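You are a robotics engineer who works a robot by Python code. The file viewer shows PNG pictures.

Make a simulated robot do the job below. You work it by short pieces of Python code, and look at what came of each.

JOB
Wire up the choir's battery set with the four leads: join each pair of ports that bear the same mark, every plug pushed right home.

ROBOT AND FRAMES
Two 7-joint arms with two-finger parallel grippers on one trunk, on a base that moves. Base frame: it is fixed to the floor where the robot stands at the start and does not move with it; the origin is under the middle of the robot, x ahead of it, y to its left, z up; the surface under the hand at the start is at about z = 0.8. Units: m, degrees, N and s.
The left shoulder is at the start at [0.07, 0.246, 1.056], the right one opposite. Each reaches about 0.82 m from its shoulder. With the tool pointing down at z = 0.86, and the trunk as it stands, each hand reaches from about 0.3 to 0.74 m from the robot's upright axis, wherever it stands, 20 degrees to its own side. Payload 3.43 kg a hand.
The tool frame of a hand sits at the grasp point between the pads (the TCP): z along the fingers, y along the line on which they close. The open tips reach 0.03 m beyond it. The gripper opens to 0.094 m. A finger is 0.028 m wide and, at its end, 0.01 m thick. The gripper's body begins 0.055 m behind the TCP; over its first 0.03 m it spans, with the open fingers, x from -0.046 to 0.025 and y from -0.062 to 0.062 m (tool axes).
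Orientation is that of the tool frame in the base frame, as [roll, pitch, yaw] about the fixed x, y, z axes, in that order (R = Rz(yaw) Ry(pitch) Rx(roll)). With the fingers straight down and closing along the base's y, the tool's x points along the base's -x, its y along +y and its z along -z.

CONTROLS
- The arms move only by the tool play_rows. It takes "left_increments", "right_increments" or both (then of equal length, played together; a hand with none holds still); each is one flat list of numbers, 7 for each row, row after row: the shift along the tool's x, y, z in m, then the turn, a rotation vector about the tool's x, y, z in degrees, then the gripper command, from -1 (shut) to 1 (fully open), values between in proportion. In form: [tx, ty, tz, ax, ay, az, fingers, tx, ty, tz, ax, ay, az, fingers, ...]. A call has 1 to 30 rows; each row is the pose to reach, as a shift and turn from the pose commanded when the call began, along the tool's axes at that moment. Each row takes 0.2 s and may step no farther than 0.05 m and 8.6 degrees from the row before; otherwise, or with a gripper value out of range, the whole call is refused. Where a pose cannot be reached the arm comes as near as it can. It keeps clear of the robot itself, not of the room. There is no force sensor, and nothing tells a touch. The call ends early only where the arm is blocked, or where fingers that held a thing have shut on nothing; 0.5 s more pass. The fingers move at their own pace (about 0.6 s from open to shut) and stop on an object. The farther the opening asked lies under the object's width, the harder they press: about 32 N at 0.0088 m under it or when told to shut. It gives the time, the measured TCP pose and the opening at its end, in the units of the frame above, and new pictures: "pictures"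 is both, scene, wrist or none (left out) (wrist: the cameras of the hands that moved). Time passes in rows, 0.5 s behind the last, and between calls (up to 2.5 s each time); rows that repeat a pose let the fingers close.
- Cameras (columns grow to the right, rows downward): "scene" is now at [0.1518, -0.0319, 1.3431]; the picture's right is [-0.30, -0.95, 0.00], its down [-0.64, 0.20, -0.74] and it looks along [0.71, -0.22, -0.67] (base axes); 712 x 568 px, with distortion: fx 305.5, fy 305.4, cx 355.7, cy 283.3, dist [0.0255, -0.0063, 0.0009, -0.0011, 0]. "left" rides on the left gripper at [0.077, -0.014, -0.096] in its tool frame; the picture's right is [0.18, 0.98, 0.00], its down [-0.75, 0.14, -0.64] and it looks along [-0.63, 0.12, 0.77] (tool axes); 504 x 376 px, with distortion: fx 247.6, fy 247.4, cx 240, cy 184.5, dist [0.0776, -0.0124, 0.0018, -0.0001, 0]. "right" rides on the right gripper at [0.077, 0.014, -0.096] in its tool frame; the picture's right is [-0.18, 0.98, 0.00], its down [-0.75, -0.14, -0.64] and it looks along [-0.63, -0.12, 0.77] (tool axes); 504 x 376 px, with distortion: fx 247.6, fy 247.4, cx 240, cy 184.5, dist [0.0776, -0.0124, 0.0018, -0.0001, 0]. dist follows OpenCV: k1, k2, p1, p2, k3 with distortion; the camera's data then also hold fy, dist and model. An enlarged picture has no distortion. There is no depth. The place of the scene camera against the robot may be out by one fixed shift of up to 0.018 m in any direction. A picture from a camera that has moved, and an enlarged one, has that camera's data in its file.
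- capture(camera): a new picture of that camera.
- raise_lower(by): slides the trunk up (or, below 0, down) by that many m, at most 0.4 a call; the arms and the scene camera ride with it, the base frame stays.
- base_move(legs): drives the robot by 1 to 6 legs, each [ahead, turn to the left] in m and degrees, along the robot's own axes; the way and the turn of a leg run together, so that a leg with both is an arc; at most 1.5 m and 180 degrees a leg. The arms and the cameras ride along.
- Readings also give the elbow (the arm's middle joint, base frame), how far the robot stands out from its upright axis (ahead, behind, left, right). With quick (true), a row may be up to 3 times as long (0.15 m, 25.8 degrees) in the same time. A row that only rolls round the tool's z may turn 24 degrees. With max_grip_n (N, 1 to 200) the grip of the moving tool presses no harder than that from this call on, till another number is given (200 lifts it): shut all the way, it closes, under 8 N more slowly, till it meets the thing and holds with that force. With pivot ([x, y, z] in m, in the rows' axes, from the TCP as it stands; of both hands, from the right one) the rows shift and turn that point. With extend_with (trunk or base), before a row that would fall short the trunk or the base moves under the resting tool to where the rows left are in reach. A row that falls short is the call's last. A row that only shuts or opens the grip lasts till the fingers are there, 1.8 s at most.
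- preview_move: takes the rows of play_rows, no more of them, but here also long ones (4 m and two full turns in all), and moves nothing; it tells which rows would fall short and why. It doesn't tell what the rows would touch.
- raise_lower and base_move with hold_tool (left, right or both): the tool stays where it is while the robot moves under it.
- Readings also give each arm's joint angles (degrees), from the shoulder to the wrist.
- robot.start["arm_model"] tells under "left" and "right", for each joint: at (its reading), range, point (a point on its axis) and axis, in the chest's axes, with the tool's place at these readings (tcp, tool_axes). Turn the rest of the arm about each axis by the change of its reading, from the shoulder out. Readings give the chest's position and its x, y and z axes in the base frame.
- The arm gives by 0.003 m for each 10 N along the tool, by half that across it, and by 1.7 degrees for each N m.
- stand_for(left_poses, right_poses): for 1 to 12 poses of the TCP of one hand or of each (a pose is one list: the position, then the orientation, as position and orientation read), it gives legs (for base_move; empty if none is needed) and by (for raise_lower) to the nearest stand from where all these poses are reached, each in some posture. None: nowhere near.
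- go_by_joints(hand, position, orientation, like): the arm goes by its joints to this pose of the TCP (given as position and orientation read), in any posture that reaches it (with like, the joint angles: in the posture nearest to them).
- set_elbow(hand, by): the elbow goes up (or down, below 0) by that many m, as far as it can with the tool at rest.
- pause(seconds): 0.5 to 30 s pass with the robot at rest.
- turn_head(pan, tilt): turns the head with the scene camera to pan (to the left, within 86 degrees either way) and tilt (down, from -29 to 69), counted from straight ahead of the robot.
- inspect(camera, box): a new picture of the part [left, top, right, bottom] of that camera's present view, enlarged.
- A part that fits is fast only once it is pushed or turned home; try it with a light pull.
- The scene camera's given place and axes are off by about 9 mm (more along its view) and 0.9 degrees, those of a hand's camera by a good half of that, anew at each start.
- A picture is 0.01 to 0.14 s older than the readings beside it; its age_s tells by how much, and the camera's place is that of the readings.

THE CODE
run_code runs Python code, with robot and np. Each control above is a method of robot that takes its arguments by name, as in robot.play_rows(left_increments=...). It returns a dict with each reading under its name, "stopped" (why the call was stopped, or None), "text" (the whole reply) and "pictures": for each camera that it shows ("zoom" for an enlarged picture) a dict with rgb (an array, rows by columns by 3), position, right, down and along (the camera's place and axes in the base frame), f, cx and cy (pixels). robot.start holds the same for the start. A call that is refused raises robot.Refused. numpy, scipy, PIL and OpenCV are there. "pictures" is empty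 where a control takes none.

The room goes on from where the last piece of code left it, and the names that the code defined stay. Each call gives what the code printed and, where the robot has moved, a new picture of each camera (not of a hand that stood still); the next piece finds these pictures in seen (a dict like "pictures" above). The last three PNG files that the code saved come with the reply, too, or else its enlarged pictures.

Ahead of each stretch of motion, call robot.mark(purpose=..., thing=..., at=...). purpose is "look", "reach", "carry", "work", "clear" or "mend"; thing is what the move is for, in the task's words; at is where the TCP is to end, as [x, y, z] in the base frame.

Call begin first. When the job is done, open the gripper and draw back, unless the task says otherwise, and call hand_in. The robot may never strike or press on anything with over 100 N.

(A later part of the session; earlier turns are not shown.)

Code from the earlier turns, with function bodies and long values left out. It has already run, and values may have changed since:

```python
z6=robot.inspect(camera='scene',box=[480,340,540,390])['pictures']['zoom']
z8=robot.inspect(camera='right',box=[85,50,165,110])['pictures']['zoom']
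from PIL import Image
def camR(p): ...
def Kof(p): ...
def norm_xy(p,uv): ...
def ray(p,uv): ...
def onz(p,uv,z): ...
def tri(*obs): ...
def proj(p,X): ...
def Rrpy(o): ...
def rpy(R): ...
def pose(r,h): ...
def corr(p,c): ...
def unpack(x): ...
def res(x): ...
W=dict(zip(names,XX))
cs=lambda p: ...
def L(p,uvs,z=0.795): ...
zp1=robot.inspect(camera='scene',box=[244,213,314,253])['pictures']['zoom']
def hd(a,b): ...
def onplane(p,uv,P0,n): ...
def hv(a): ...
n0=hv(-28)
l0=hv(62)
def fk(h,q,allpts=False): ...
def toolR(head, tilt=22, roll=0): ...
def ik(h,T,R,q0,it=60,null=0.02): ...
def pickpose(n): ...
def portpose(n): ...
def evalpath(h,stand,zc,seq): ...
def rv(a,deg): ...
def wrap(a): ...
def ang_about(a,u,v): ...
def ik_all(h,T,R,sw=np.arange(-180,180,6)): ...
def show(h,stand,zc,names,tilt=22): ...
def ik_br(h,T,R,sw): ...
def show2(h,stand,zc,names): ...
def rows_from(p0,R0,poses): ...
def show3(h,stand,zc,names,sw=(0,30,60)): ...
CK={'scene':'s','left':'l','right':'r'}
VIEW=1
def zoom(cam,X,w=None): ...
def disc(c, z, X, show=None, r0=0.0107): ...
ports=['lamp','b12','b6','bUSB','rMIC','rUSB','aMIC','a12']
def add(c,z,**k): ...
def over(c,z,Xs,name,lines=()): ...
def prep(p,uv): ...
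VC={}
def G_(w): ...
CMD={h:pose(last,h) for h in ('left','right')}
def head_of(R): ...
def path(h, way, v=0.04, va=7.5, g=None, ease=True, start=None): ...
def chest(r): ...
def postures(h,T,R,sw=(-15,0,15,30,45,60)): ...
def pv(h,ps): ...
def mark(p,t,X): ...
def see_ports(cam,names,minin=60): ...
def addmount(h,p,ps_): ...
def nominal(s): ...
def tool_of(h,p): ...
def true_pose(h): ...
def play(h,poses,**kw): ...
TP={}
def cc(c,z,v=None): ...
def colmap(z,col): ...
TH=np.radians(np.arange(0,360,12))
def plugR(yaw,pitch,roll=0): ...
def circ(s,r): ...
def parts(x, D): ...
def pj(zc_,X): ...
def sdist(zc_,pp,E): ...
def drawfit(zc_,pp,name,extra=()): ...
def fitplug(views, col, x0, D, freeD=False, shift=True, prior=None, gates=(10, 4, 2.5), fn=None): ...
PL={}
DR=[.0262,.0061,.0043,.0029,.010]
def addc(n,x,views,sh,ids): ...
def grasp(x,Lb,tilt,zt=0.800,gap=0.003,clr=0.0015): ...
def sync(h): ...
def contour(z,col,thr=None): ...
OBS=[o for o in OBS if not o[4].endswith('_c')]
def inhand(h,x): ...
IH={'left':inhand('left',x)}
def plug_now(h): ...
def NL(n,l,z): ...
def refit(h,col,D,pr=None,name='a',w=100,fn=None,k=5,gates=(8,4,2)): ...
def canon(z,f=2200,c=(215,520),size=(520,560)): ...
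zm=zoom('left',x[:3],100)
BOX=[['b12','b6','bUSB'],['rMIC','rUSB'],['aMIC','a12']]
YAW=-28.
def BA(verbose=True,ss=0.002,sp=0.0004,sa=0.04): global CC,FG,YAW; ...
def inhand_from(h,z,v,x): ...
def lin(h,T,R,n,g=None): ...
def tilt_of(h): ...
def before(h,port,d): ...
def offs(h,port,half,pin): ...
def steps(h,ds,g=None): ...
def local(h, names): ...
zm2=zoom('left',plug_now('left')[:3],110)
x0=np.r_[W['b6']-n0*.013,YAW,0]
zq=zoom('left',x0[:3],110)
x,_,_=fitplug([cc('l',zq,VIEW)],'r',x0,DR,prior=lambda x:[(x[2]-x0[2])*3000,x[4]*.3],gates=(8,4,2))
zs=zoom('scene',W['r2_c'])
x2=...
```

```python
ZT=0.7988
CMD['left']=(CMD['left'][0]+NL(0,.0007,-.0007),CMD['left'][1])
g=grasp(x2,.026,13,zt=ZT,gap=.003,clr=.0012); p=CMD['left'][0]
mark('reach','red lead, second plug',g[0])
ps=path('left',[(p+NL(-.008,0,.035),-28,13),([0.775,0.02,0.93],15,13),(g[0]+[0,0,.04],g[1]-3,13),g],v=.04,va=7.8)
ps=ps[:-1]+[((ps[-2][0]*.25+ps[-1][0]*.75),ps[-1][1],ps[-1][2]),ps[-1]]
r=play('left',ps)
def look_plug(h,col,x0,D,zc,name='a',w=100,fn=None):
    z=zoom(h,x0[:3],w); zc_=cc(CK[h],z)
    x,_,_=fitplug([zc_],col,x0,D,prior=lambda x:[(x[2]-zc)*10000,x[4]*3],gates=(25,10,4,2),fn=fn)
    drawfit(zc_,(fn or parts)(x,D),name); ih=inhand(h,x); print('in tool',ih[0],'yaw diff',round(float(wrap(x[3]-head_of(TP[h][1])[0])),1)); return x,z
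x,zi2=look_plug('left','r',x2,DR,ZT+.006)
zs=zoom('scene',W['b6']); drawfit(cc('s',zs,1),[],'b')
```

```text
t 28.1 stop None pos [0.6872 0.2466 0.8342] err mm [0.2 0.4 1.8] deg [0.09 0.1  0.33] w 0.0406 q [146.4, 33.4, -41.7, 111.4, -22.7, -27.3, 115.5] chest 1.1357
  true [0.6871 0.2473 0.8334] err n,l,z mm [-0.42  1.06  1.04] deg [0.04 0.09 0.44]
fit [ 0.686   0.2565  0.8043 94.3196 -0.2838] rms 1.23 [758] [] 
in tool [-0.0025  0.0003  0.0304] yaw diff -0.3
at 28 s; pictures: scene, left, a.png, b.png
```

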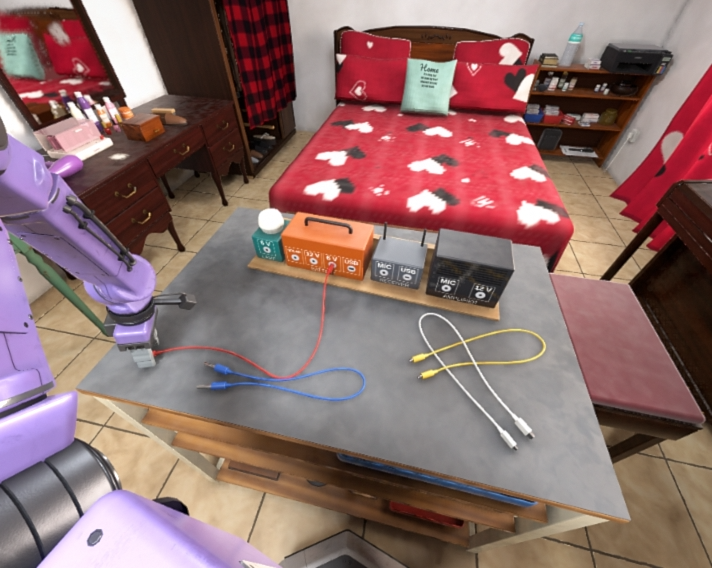

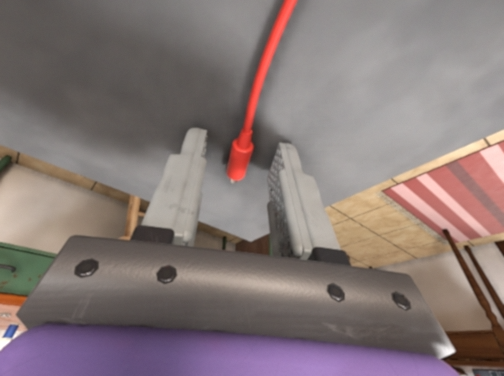

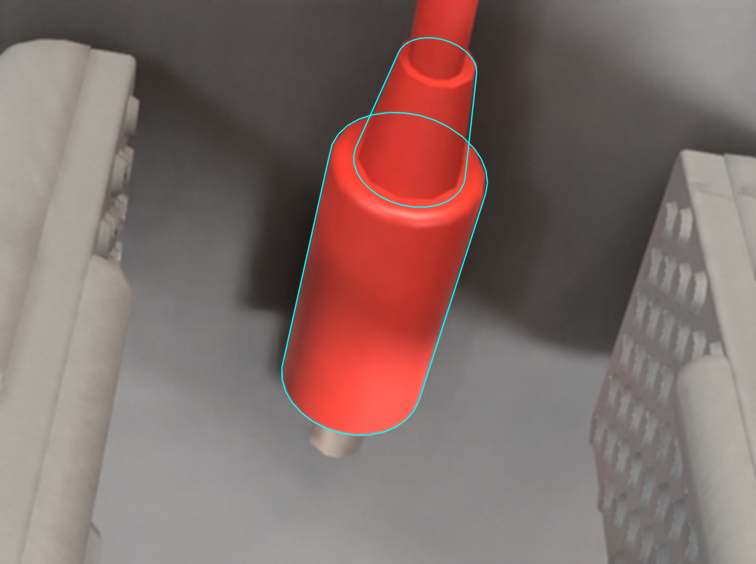

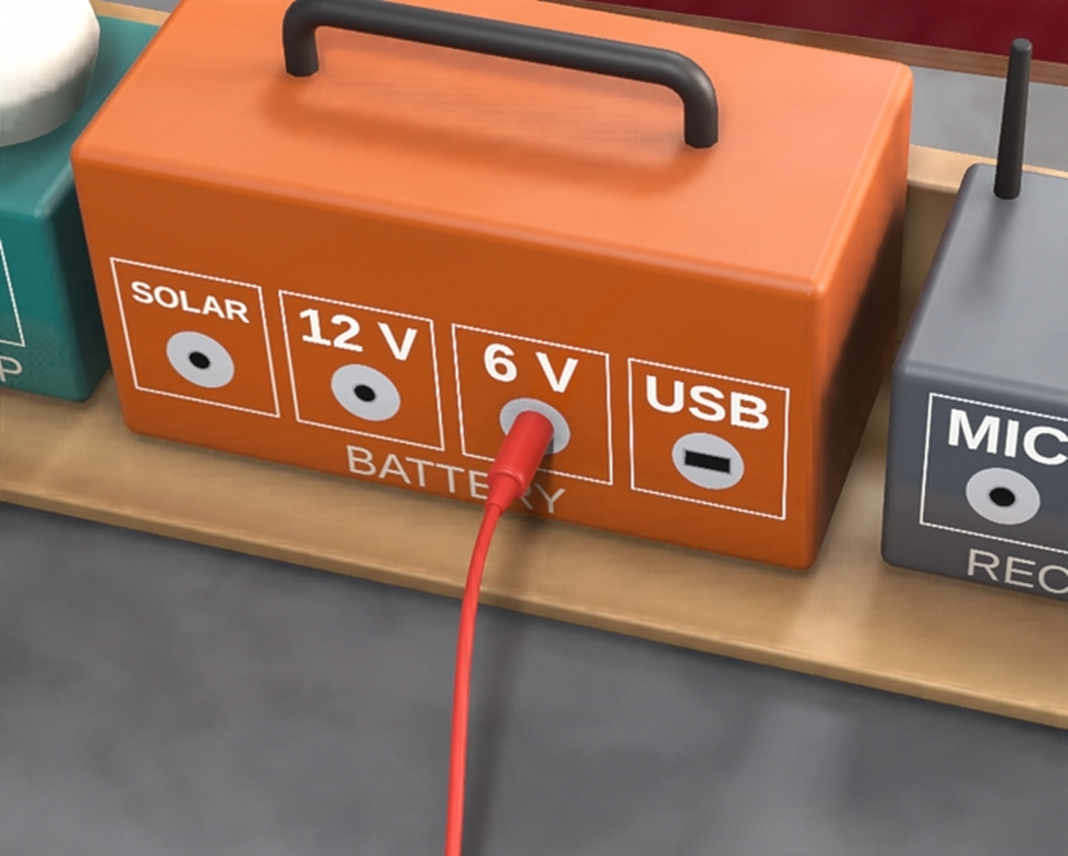

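```python
_play2=play
def play(h,poses,**kw):
    r=_play2(h,poses,**kw); AV[h]=(TP[h][0]+np.array(r[h+'_position']))/2; return r
AV={}
p,R=CMD['left']; r=play('left',[(p-hv(x[3])*.001+[0,0,-.001],R,-1.)])
def held(h,col,x0,D,zc,name='a',fn=None):
    z=zoom(h,x0[:3],110); zc_=cc(CK[h],z); zc=zc+TP[h][0][2]-AV[h][2]; p,R=TP[h]; a_=head_of(R)[0]
    x,_,_=fitplug([zc_],col,x0,D,prior=lambda x:[(x[2]-zc)*10000,x[4]*3,(x[:3]-p)@R[:,1]*2000,wrap(x[3]-a_)*1.],gates=(16,8,4,2),fn=fn)
    drawfit(zc_,(fn or parts)(x,D),name); IH[h]=inhand(h,x); print('held',IH[h][0],tilt_of(h)); return z
zk2=held('left','r',x,DR,ZT+.006)
assert abs(r['left_width']-.0105)<.001
g=before('left','lamp',.013+.009+.006); p=CMD['left'][0]
mark('carry','red lead to lamp 6 V port',g[0])
ps=path('left',[(p+[0.004,0,.025],92,13),([0.80,0.17,0.885],40,13),(g[0]-n0*.03+l0*.003,-26,13),g],v=.035,va=7.5)
r=play('left',ps)
zz=see_ports('left',['b12','lamp']); o=offs('left','lamp',.013,.009)
zm2=zoom('left',plug_now('left')[:3],130); Image.fromarray(np.hstack([canon(zk2),canon(zm2)])).save('b.png')
def ring(n,r=.0107): return W[n]+r*(np.cos(np.r_[TH,0])[:,None]*l0+np.sin(np.r_[TH,0])[:,None]*np.array([0,0,1]))
over('l',zoom('left',W['lamp'],150),[W['lamp']],'c',[ring('lamp')])
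```

```text
t 28.9 stop None pos [0.6868 0.246  0.8333] err mm [-0.3  0.8  1.9] deg [0.1  0.01 0.31] w 0.0105 q [146.1, 33.1, -41.4, 111.5, -22.6, -27.1, 115.7] chest 1.1358
  true [0.6874 0.2462 0.8337] err n,l,z mm [-0.22  1.    2.35] deg [0.04 0.09 0.31]
fit [ 0.687   0.2557  0.805  93.4082  0.07  ] rms 1.08 [273] [] 
held [-0.0029 -0.0004  0.0301] 12.976279301362691
t 33.3 stop None pos [0.9046 0.0165 0.8775] err mm [0.1 0.6 0.9] deg [-0.05  0.11  0.26] w 0.0105 q [118.7, 49.9, 21.1, 64.2, -34.3, -56.5, 17.6] chest 1.1358
  true [0.9047 0.0159 0.8769] err n,l,z mm [0.15 0.13 0.39] deg [-0.03  0.1   0.23]
lamp (np.float64(10.72), 27, np.float64(-1.7), np.float64(2.0)) False
tip-port n,l,z mm [-5.89 -0.2   0.35] shoulder [-14.89  -0.07   0.36] ypr [-0.86 -0.07 -0.16]
at 33 s; pictures: scene, left, a.png, b.png, c.png
```

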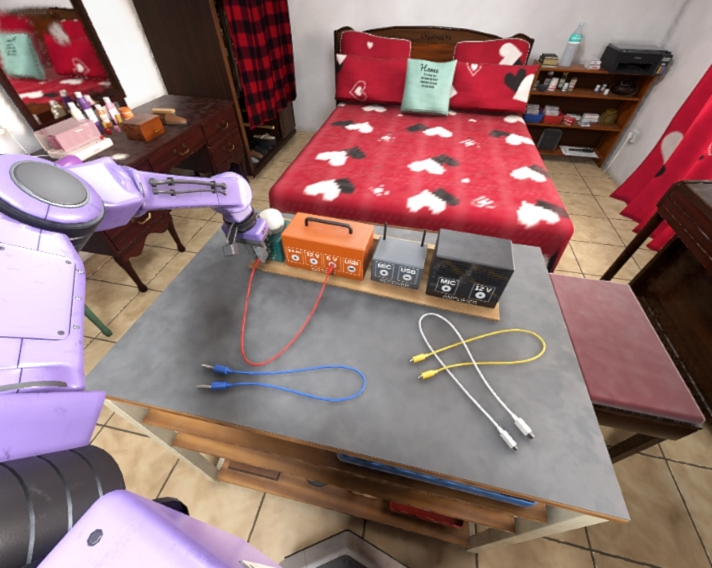

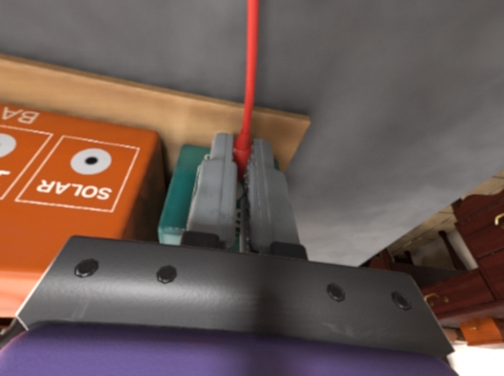

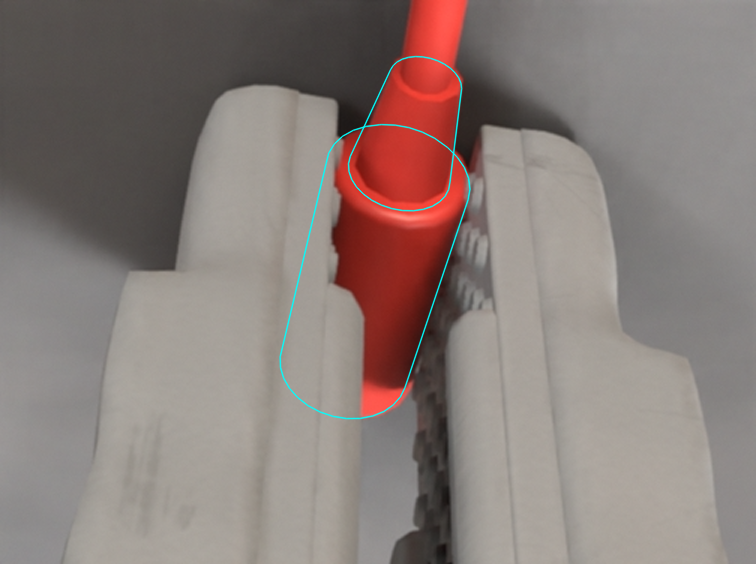

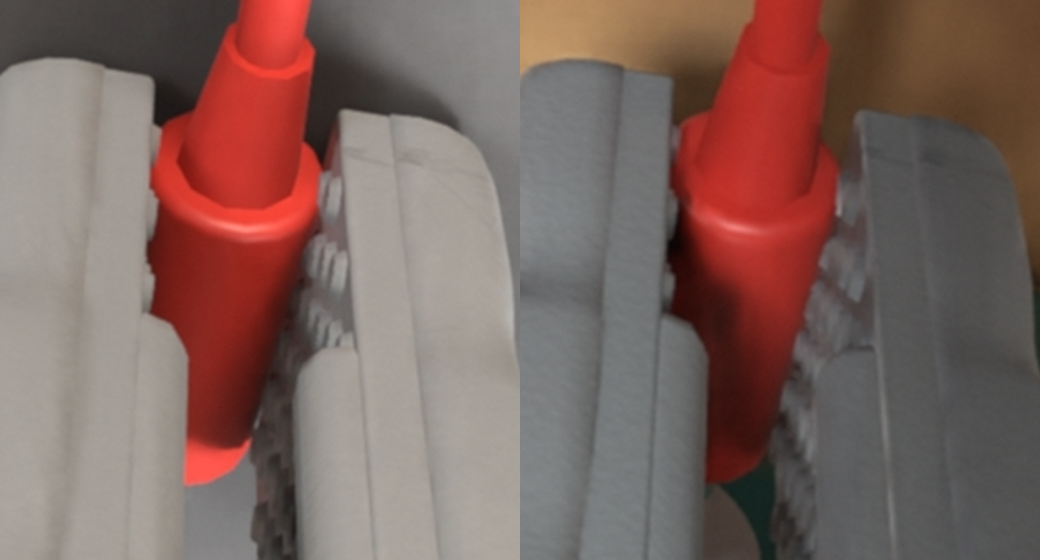

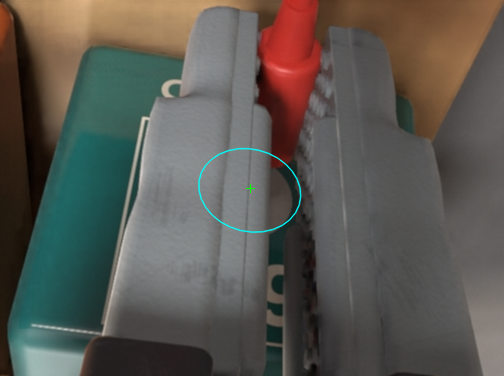

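```python
W['sol']=2*W['b12']-W['b6']; ports.append('sol'); BOX[0].append('sol')
d=disc('s',zp1,W['sol'],r0=.0108); print(d); OBS.append((0,'s',zp1,d[0],'sol'))
d=disc('s',zs,W['sol'],r0=.0108); print(d); OBS.append((1,'s',zs,d[0],'sol'))
local('left',['sol']); o=offs('left','lamp',.013,.009)
zz_=zoom('left',W['lamp']); over('l',corr(zz_,VC[(VIEW,'l')]),[W['lamp']],'c',[ring('lamp')])
zs2=zoom('scene',W['lamp']+[0,0,.03]); drawfit(cc('s',zs2,1),parts(plug_now('left')[:5],DR),'b',[W['lamp']])
```

```text
(array([421.7996, 329.4132]), np.float64(10.61), 90, np.float64(-0.1), np.float64(0.5))
(array([133.0271, 239.3498]), np.float64(10.67), 90, np.float64(-0.0), np.float64(0.2))
sol (np.float64(10.5), 90, np.float64(-0.9), np.float64(2.2)) True
local [ 1.32 -1.43  0.64] [0.03 0.03 0.02] [ 0.3 -0.3]
tip-port n,l,z mm [-6.54  1.04 -1.29] shoulder [-15.54   1.17  -1.28] ypr [-0.86 -0.07 -0.16]
at 33 s; pictures: c.png, b.png
```

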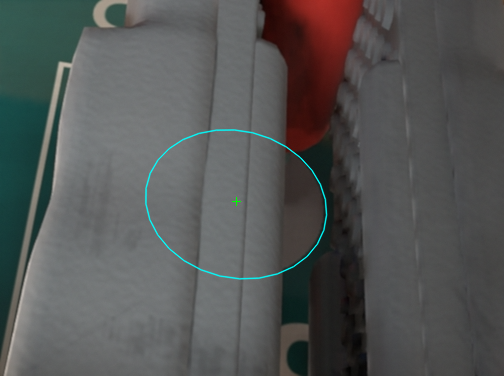

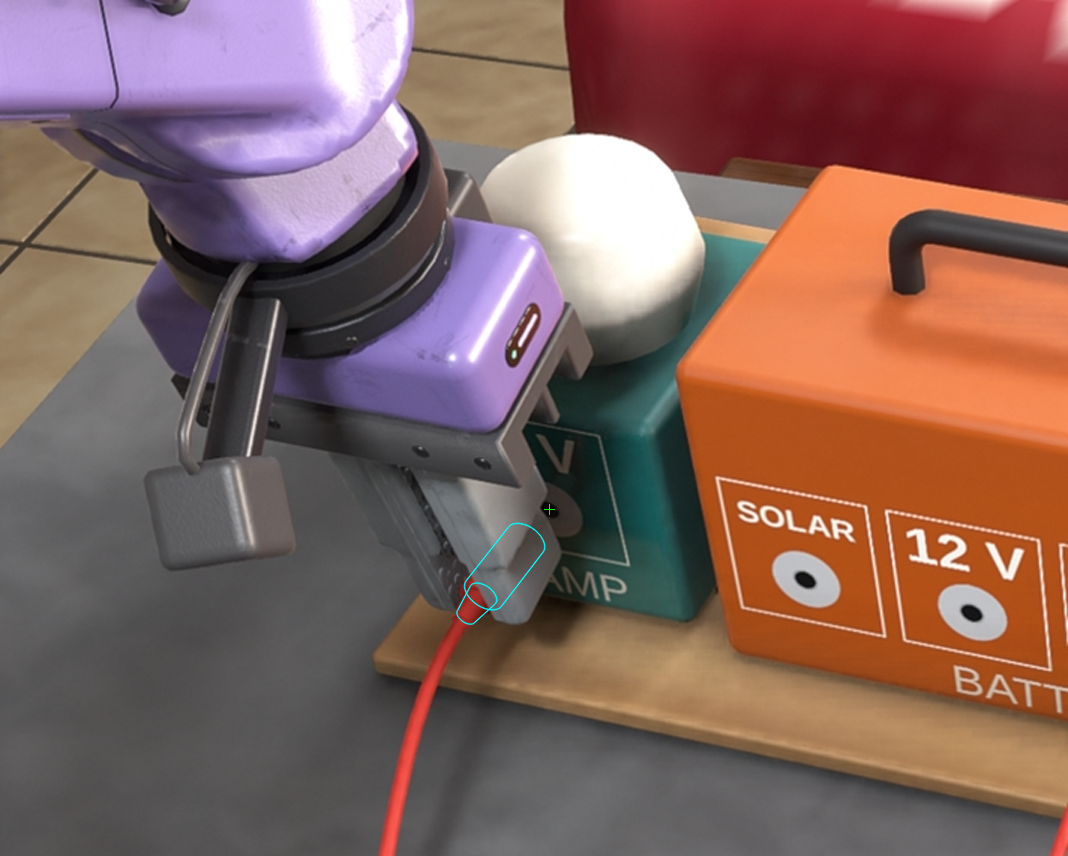

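```python
mark('work','push red plug home in lamp 6 V port',CMD['left'][0]+n0*.017)
r=play('left',steps('left',[(d,-1.3,1.2) for d in (1.5,4,7,10,13,16,19,21.3)]))
local('left',['sol']); o=offs('left','lamp',.013,.009)
zm2=zoom('left',plug_now('left')[:3],110); Image.fromarray(np.hstack([canon(zk2),canon(zm2)])).save('a.png')
zs2=zoom('scene',W['lamp']+[0,0,.03]); drawfit(cc('s',zs2,1),parts(np.r_[W['lamp']-n0*.0125,YAW,0],DR),'b',[W['lamp']])
```

```text
t 35.5 stop None pos [0.9192 0.0071 0.878 ] err mm [-3.5  2.3  0.2] deg [0.36 0.46 0.1 ] w 0.0105 q [113.2, 46.6, 24.4, 56.2, -29.7, -59.8, 15.6] chest 1.1363
  true [0.9199 0.007  0.8781] err n,l,z mm [-3.51  0.62  0.36] deg [0.33 0.55 0.24]
sol (np.float64(10.51), 90, np.float64(0.4), np.float64(2.3)) True
local [ 0.48 -1.5   0.02] [0.03 0.01 0.02] [ 0.1 -0.3]
tip-port n,l,z mm [10.44 -0.68 -0.05] shoulder [ 1.44 -0.55  0.05] ypr [-0.85 -0.64 -0.06]
at 36 s; pictures: scene, left, a.png, b.png
```

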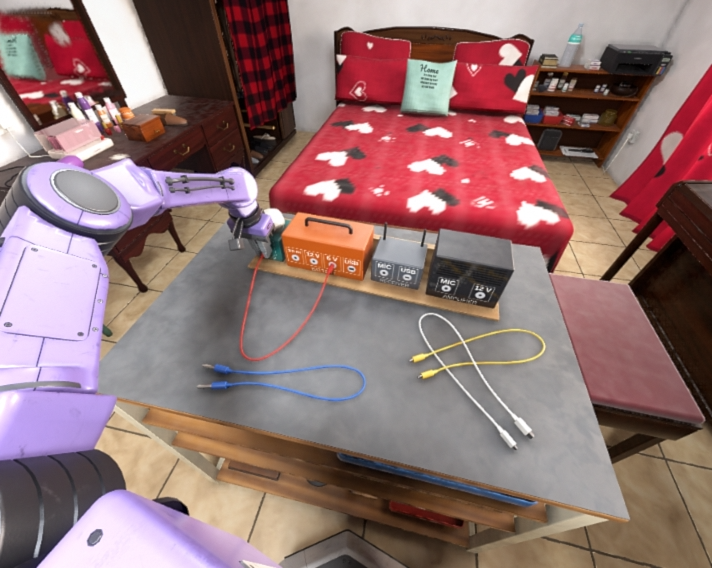

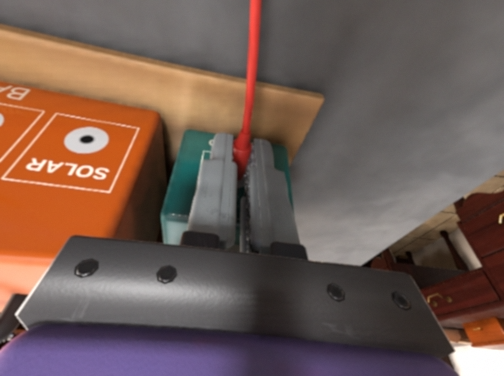

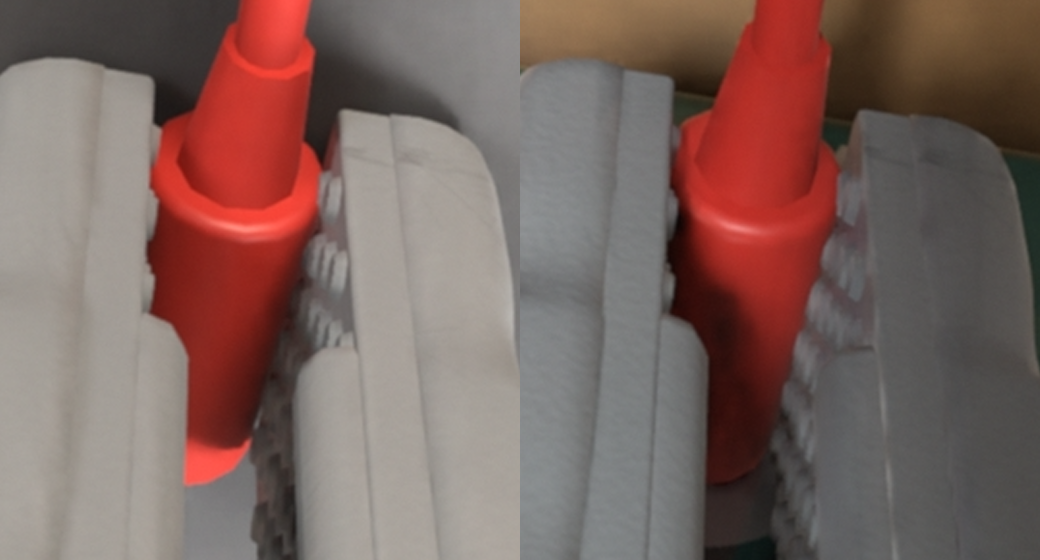

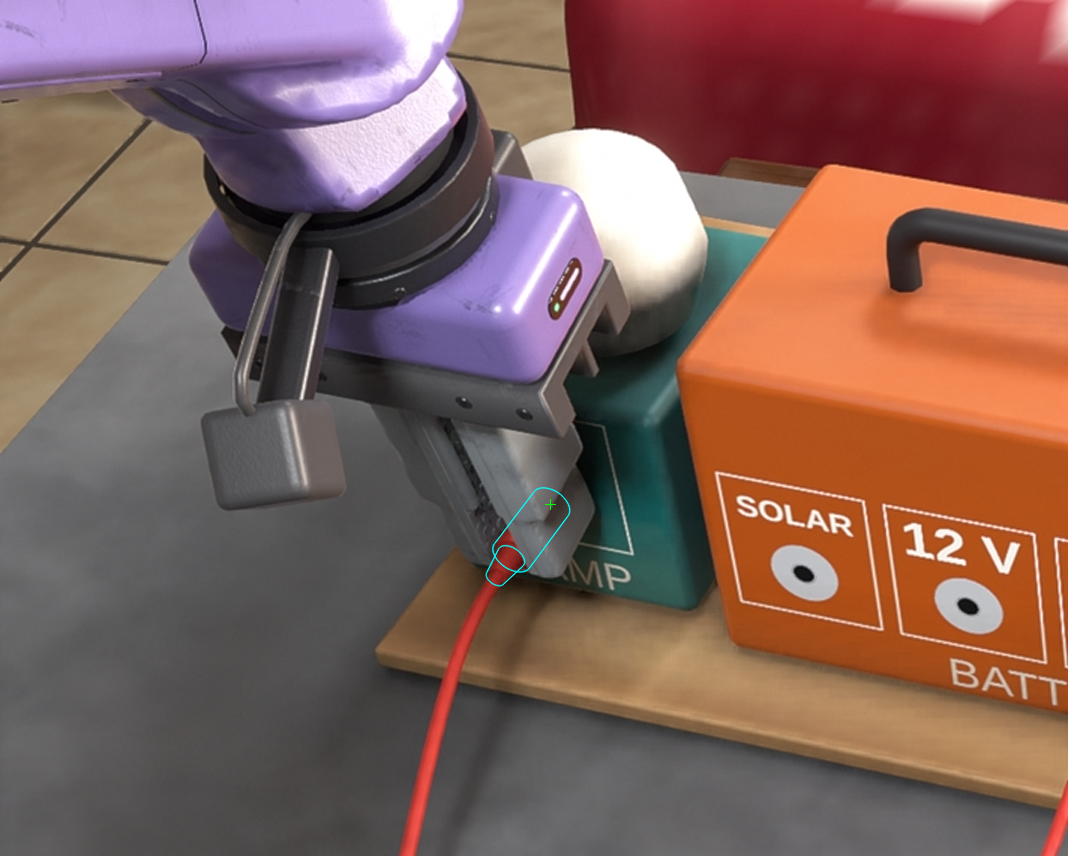

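```python
r=play('left',steps('left',[(1.5,0,0),(2.7,0,0),(3.5,0,0)]))
local('left',['sol']); o=offs('left','lamp',.013,.009)
zm2=zoom('left',plug_now('left')[:3],110); Image.fromarray(np.hstack([canon(zk2),canon(zm2)])).save('a.png')
zs2=zoom('scene',W['lamp']+[0,0,.03]); drawfit(cc('s',zs2,1),parts(np.r_[W['lamp']-n0*.0125,YAW,0],DR),'b',[W['lamp']])
```

```text
t 36.4 stop None pos [0.9209 0.005  0.8769] err mm [-4.9  1.9 -0.9] deg [0.5  0.73 0.1 ] w 0.0105 q [112.1, 46.0, 25.0, 54.7, -28.8, -60.7, 15.2] chest 1.1363
  true [0.921  0.0047 0.8776] err n,l,z mm [-4.99 -0.85 -0.17] deg [0.52 0.69 0.05]
sol (np.float64(10.46), 90, np.float64(-0.8), np.float64(2.0)) True
local [ 1.24 -1.19  0.53] [0.02 0.03 0.02] [ 0.2 -0.2]
tip-port n,l,z mm [12.8  -1.3  -0.79] shoulder [ 3.8  -1.14 -0.66] ypr [-1.04 -0.86  0.03]
at 36 s; pictures: scene, a.png, b.png
```

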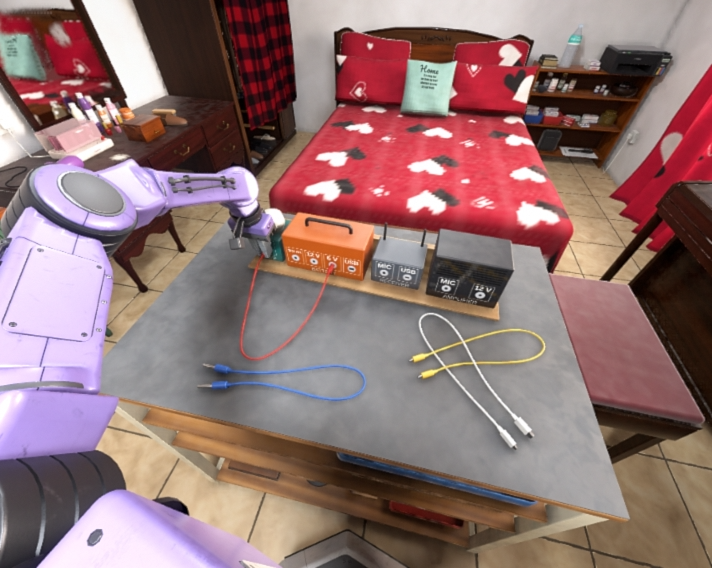

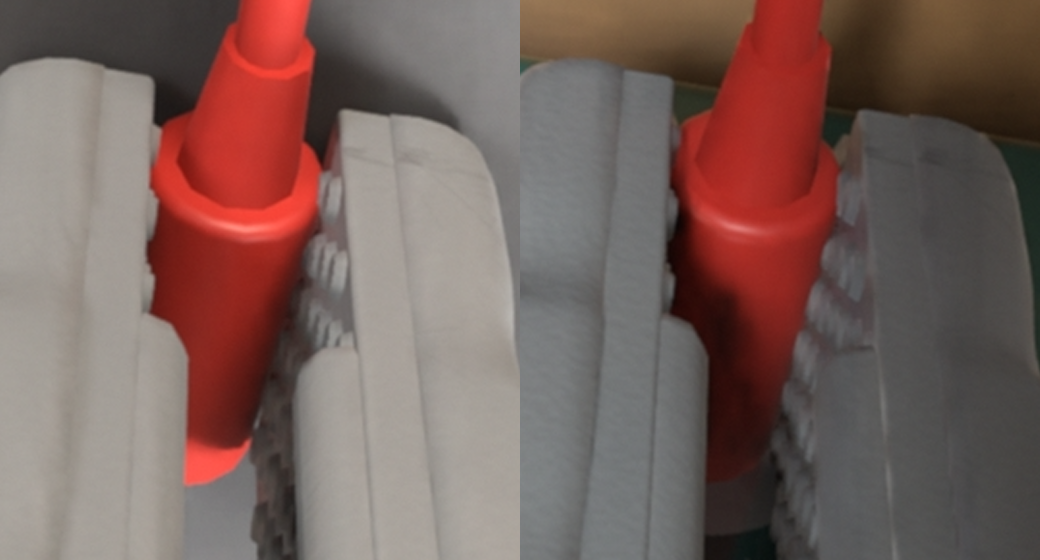

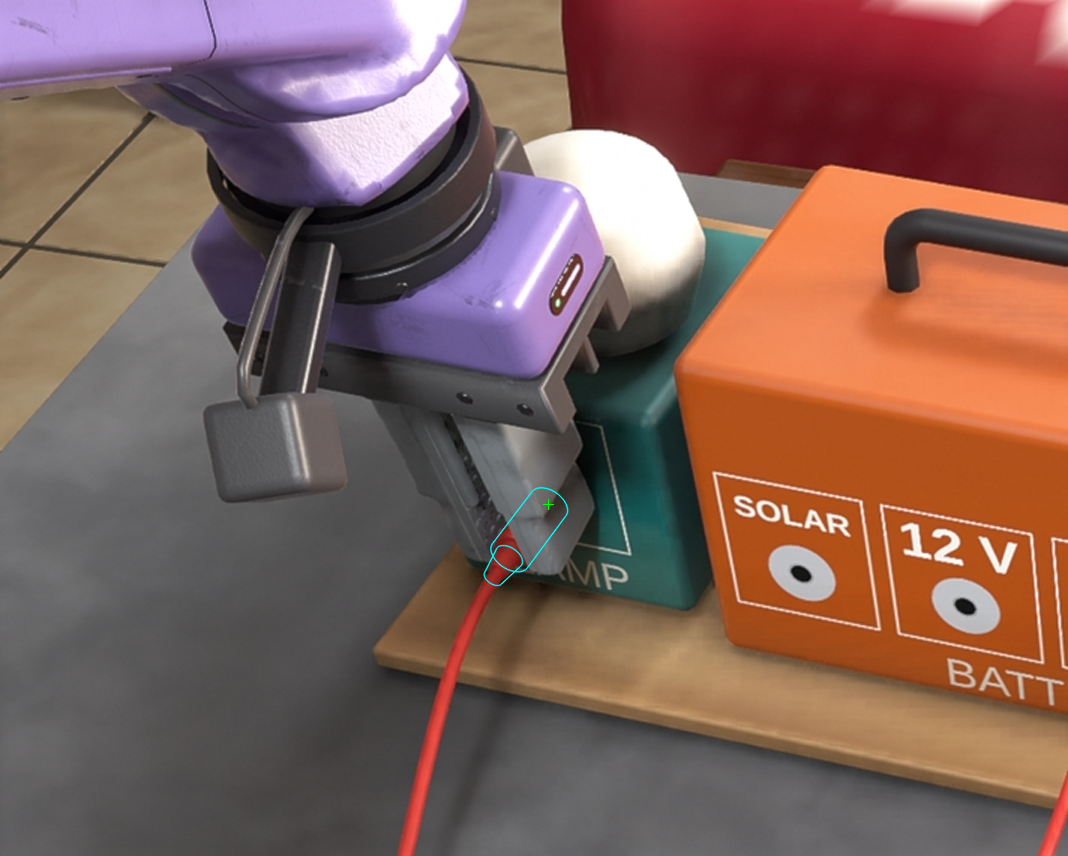

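```python
zz_=zoom('left',plug_now('left')[:3]+n0*.008)
def boost(a,k=2.2): return np.clip(255*(a/255.)**0.8*k,0,255).astype(np.uint8)
A=canon(zq,f=4400,c=(330,250),size=(520,560));B=canon(zz_,f=4400,c=(330,310),size=(520,560))
Image.fromarray(np.hstack([boost(A,1.3),boost(B)])).save('a.png')
```

```text
at 36 s; pictures: a.png
```

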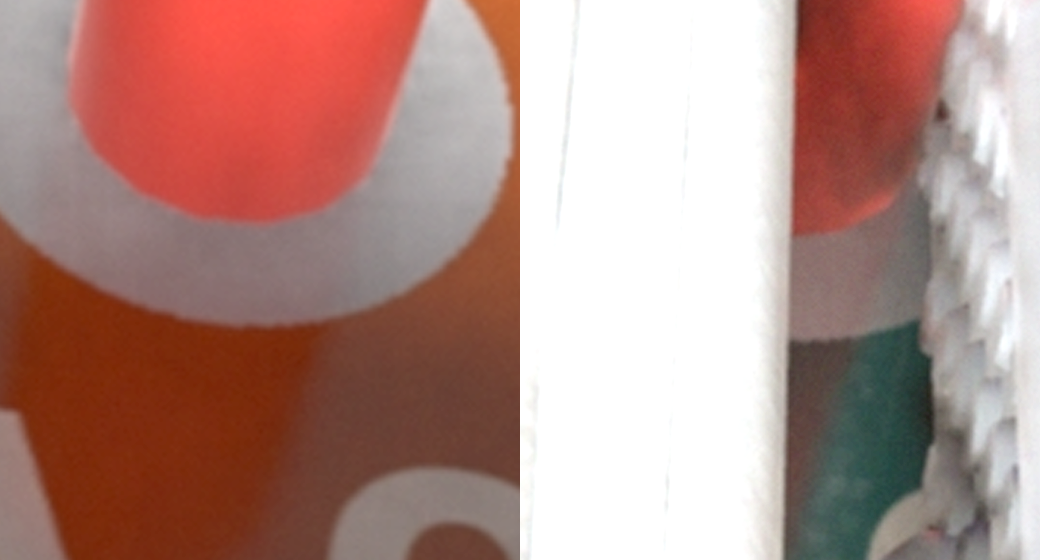

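```python
mark('work','light pull on the red plug',CMD['left'][0]-n0*.006)
r=play('left',steps('left',[(-3.3,0,0),(-5.9,0,0)]))
z_=zoom('left',plug_now('left')[:3]+n0*.008)
Image.fromarray(np.hstack([boost(B),boost(canon(z_,f=4400,c=(330,310),size=(520,560)))])).save('a.png')
# USB plug model
def box(s0,s1,w,h,e=.0008):
    return np.array([[s+ds*sg,sy*(w/2-a),sz*(h/2-b)] for s,sg in((s0,1),(s1,-1)) for sy in(-1,1) for sz in(-1,1) for ds,a,b in((0,e,e),(e,0,e),(e,e,0),(.3*e,.3*e,e),(.3*e,e,.3*e),(e,.3*e,.3*e))])
def uparts(x,D):
    R=plugR(*x[3:6]); Lb,w,h,r1,r2=D
    return [q@R.T+x[:3] for q in (box(-Lb/2,Lb/2,w,h),np.vstack([circ(-Lb/2,r1),circ(-Lb/2-.010,r2)]))]
zu=zoom('scene',(W['usbA_tip']+W['usbC_end'])/2,70); zur=zoom('right',(W['usbA_tip']+W['usbC_end'])/2)
for n,D in (('usbA',[.028,.017,.010,.004,.0029]),('usbC',[.028,.014,.009,.004,.0029])):
    a_=hd(W[n+'_end'],W[n+'_tip']); x0=np.r_[W[n+'_end']+hv(a_)*.022,a_,0,90]
    vw=[cc('s',zu,1),cc('s',z6,0),cc('r',z8,0),cc('r',zur)]
    PL[n]=fitplug(vw,'w',x0,D,freeD=True,fn=uparts,gates=(15,8,4,2.5),prior=lambda x:[x[4]*1.,(x[2]-x0[2])*500])
drawfit(vw[0],uparts(*PL['usbA'][:2])+uparts(*PL['usbC'][:2]),'b');drawfit(vw[3],[],'c')
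```

```text
t 37.2 stop None pos [0.9206 0.0051 0.8766] err mm [ 0.  -0.8 -1.2] deg [0.12 0.02 0.2 ] w 0.0105 q [113.8, 46.8, 24.0, 57.0, -30.2, -58.9, 15.6] chest 1.1364
  true [0.9202 0.0062 0.877 ] err n,l,z mm [-0.48  0.11 -0.78] deg [0.29 0.09 0.24]
fit [   0.385    -0.4425    0.8079 -164.621     0.1568   63.2024] rms 0.64 [796, 763, 511, 335] [[-1.6, -0.2], [0.8, 1.1], [-1.6, -2.7]] [28.2438 17.0849  2.0713  3.7914  2.0926]
fit [   0.3717   -0.4053    0.8054 -164.5651    0.0622   59.5216] rms 0.65 [788, 774, 510, 351] [[-0.9, -1.2], [0.3, 1.1], [-0.4, -2.9]] [28.4935 13.9633  1.8618  3.8032  2.0766]
at 37 s; pictures: scene, a.png, b.png, c.png
```

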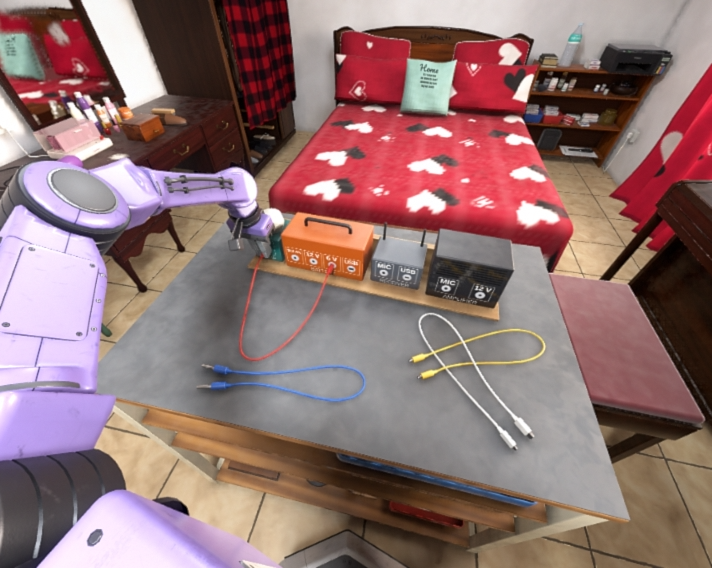

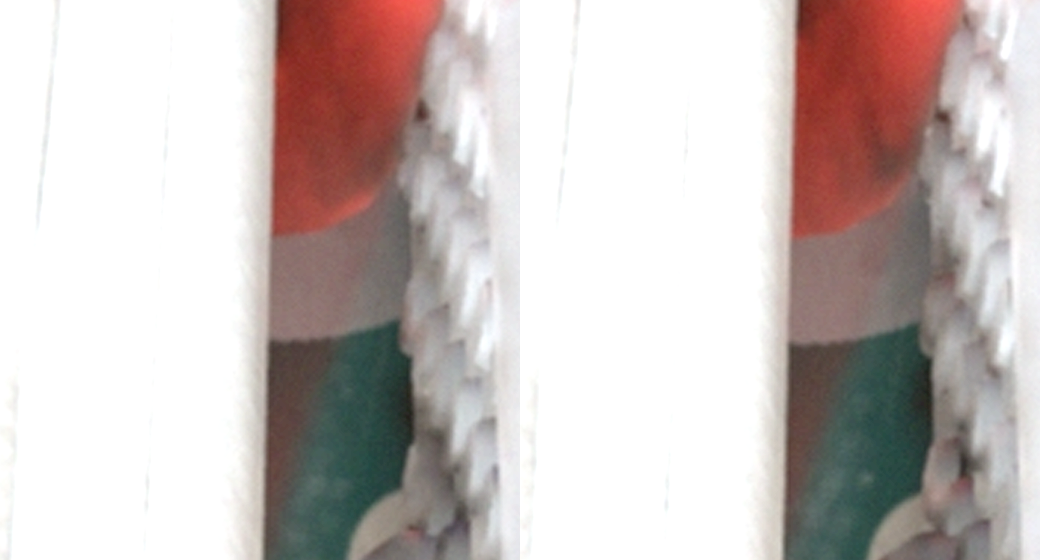

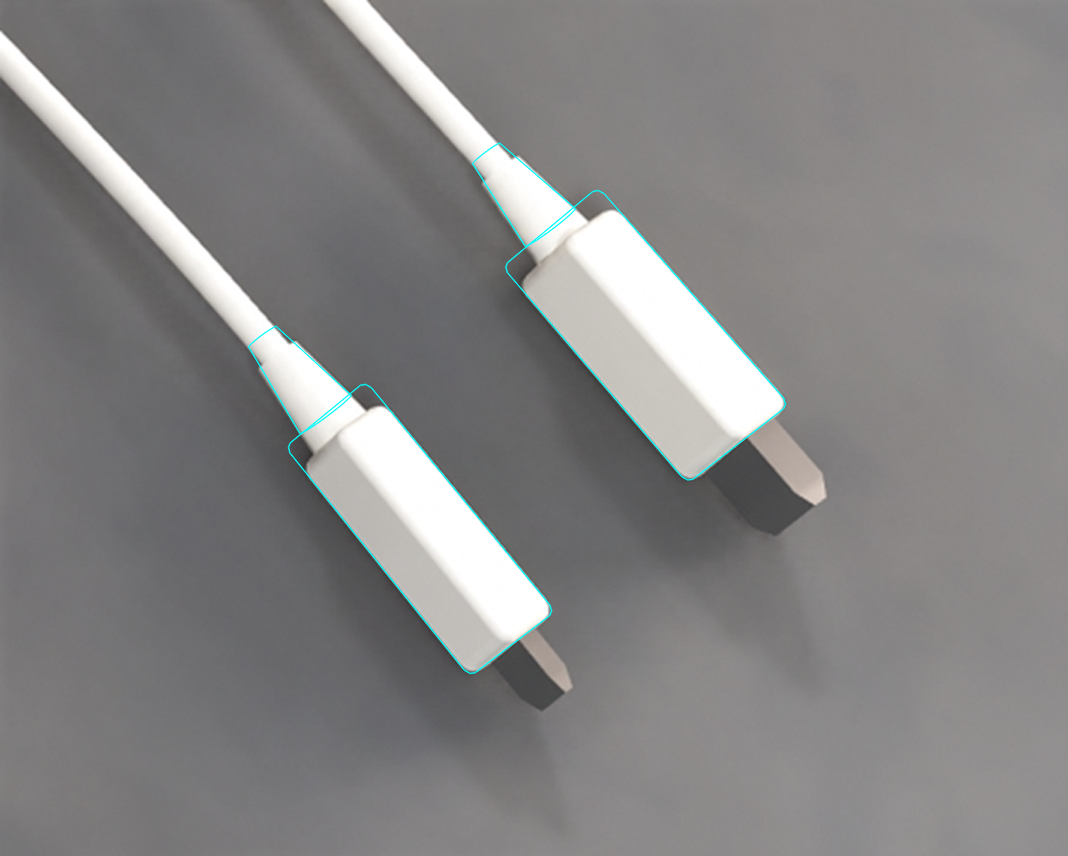

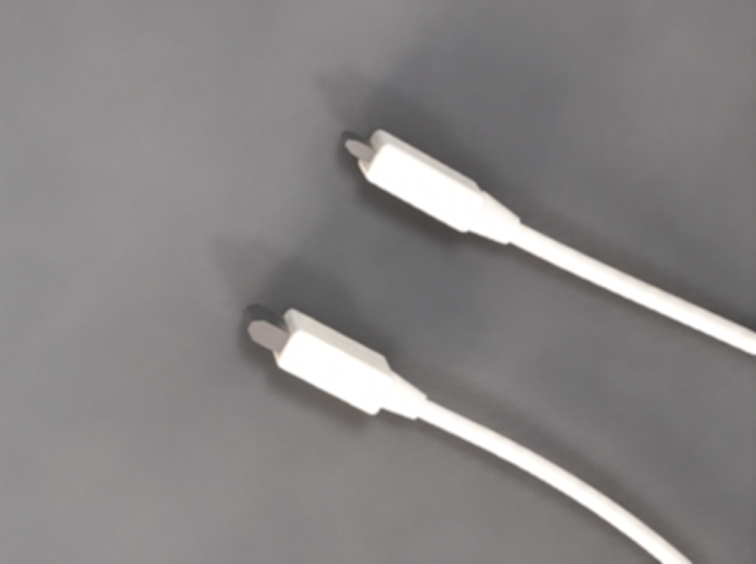

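```python
for n,D in (('usbA',[.026,.016,.008,.004,.0029]),('usbC',[.026,.012,.007,.004,.0029])):
    x0=PL[n][0].copy(); x0[5]=90; x0[:3]+=hv(x0[3])*.001
    PL[n]=fitplug(vw,'w',x0,D,freeD=True,fn=uparts,gates=(8,4,2.5),prior=lambda x:[x[4]*1.,(x[2]-ZT-D[1]/2)*3000,(x[5]-90)*3])
drawfit(vw[0],uparts(*PL['usbA'][:2])+uparts(*PL['usbC'][:2]),'b')
mark('clear','red plug in lamp 6 V port',CMD['left'][0]+[0,0,.05])
r=play('left',steps('left',[(.3,0,0)],g=G_(.046)))
z_=zoom('left',plug_now('left')[:3]+n0*.008)
Image.fromarray(np.hstack([boost(A,1.3),boost(canon(z_,f=4400,c=(330,310),size=(520,560)),1.3)])).save('a.png')
xa=PL['usbA'][0]; e=hv(xa[3]-90); Tt=xa[:3]+e*(.008-.023); Tt[2]=ZT+.0105+.0305
p=CMD['left'][0]
ps=path('left',[(p+NL(-.012,0,.035),-28,13),([0.68,-0.2,0.95],-85,10),(Tt+[0,0,.04],xa[3]+3,2),(Tt,xa[3],2)],v=.045,va=8)
pv('left',ps); print(Tt)
```

```text
fit [   0.3842   -0.4435    0.8068 -164.6078    0.0536   89.9731] rms 0.54 [834, 772, 533, 333] [[-0.6, -1.0], [0.9, 1.0], [0.5, -3.2]] [25.7471 15.0787  9.0759  3.931   2.7537]
fit [   0.3706   -0.4059    0.8048 -164.5594   -0.0324   89.9933] rms 0.54 [815, 777, 527, 357] [[-0.4, -1.7], [0.5, 1.2], [1.6, -2.8]] [25.8958 11.9392  8.1947  3.9492  2.7554]
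t 37.7 stop None pos [0.9208 0.0058 0.8787] err mm [-0.   0.1  0.9] deg [ 0.21 -0.02  0.23] w 0.0459 q [113.7, 46.6, 24.1, 56.6, -30.0, -59.2, 15.6] chest 1.1364
  true [0.9203 0.0055 0.879 ] err n,l,z mm [-0.38 -0.5   1.29] deg [0.2  0.14 0.31]
21 every row is in reach
[ 0.3882 -0.4579  0.8398]
at 38 s; pictures: scene, left, b.png, a.png
```

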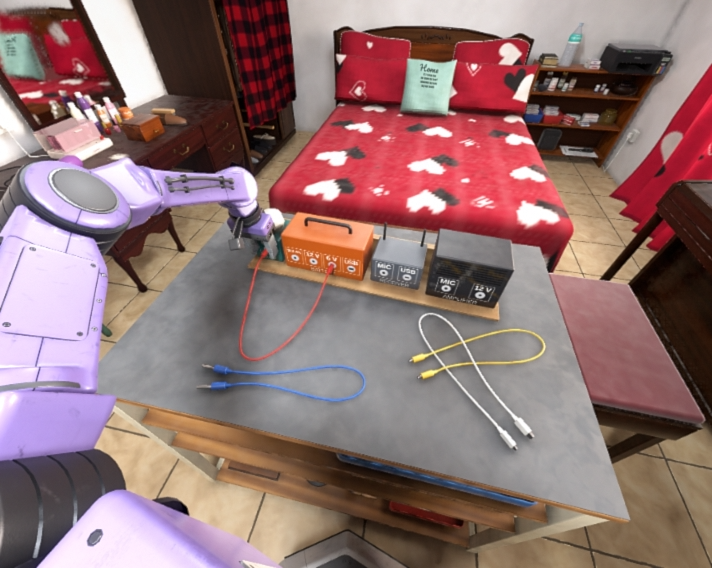

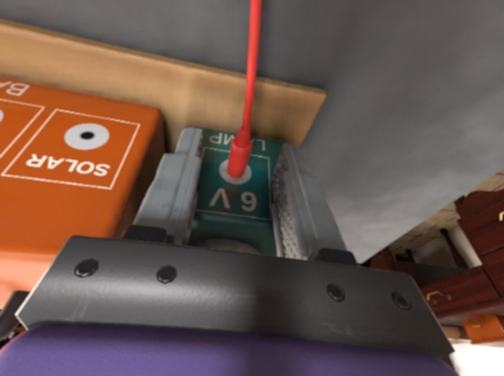

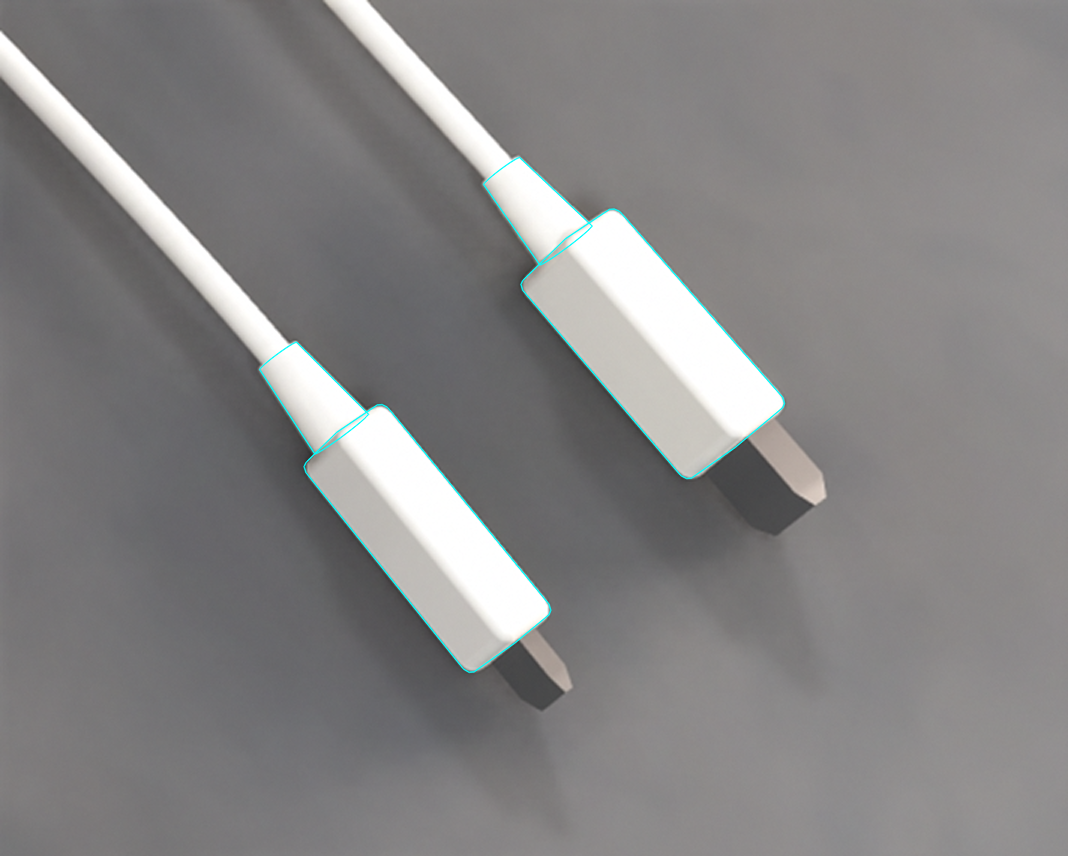

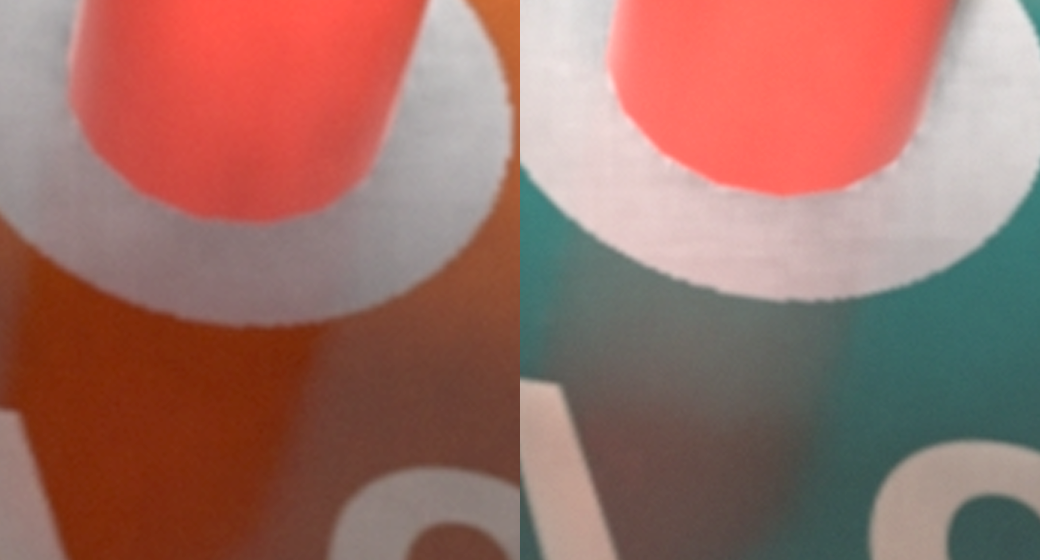

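```python
DA=[.0258,.015,.009,.00395,.00275];DC=[.0258,.012,.008,.00395,.00275]
Tt=xa[:3]+e*(.0085-.023); Tt[2]=ZT+.008+.0305
mark('reach','white lead, USB-A plug',Tt)
ps=path('left',[(p+NL(-.012,0,.035),-28,13),([0.68,-0.2,0.95],-85,10),(Tt+[0,0,.04]+e*.002,xa[3]+3,2),(Tt,xa[3],2)],v=.045,va=8)
def soft(ps): return ps[:-1]+[((ps[-2][0]*.25+ps[-1][0]*.75),ps[-1][1],ps[-1][2]),ps[-1]]
r=play('left',soft(ps))
z=zoom('left',xa[:3],130); zc_=cc('l',z)
x,_,_=fitplug([zc_],'w',xa,DA,prior=lambda x:[(x[2]-ZT-.0075)*10000,x[4]*3,(x[5]-90)*3],gates=(20,10,4,2),fn=uparts)
drawfit(zc_,uparts(x,DA),'a'); print(inhand('left',x)[0])
zs=zoom('scene',xa[:3]); drawfit(cc('s',zs,1),[],'b')
```

```text
t 42.5 stop None pos [ 0.3896 -0.4604  0.836 ] err mm [ 1.6 -3.  -1.3] deg [ 0.12 -0.07  0.1 ] w 0.0459 q [95.3, -20.6, 57.5, 52.1, -39.3, -78.1, -39.3] chest 1.1366
  true [ 0.3907 -0.4601  0.8371] err n,l,z mm [ 3.58 -1.08 -0.21] deg [ 0.11 -0.06  0.09]
fit [   0.3843   -0.444     0.8063 -164.6822    0.0233   90.0033] rms 0.47 [343] [] 
[-0.0008 -0.0171  0.0309]
at 43 s; pictures: scene, left, a.png, b.png
```

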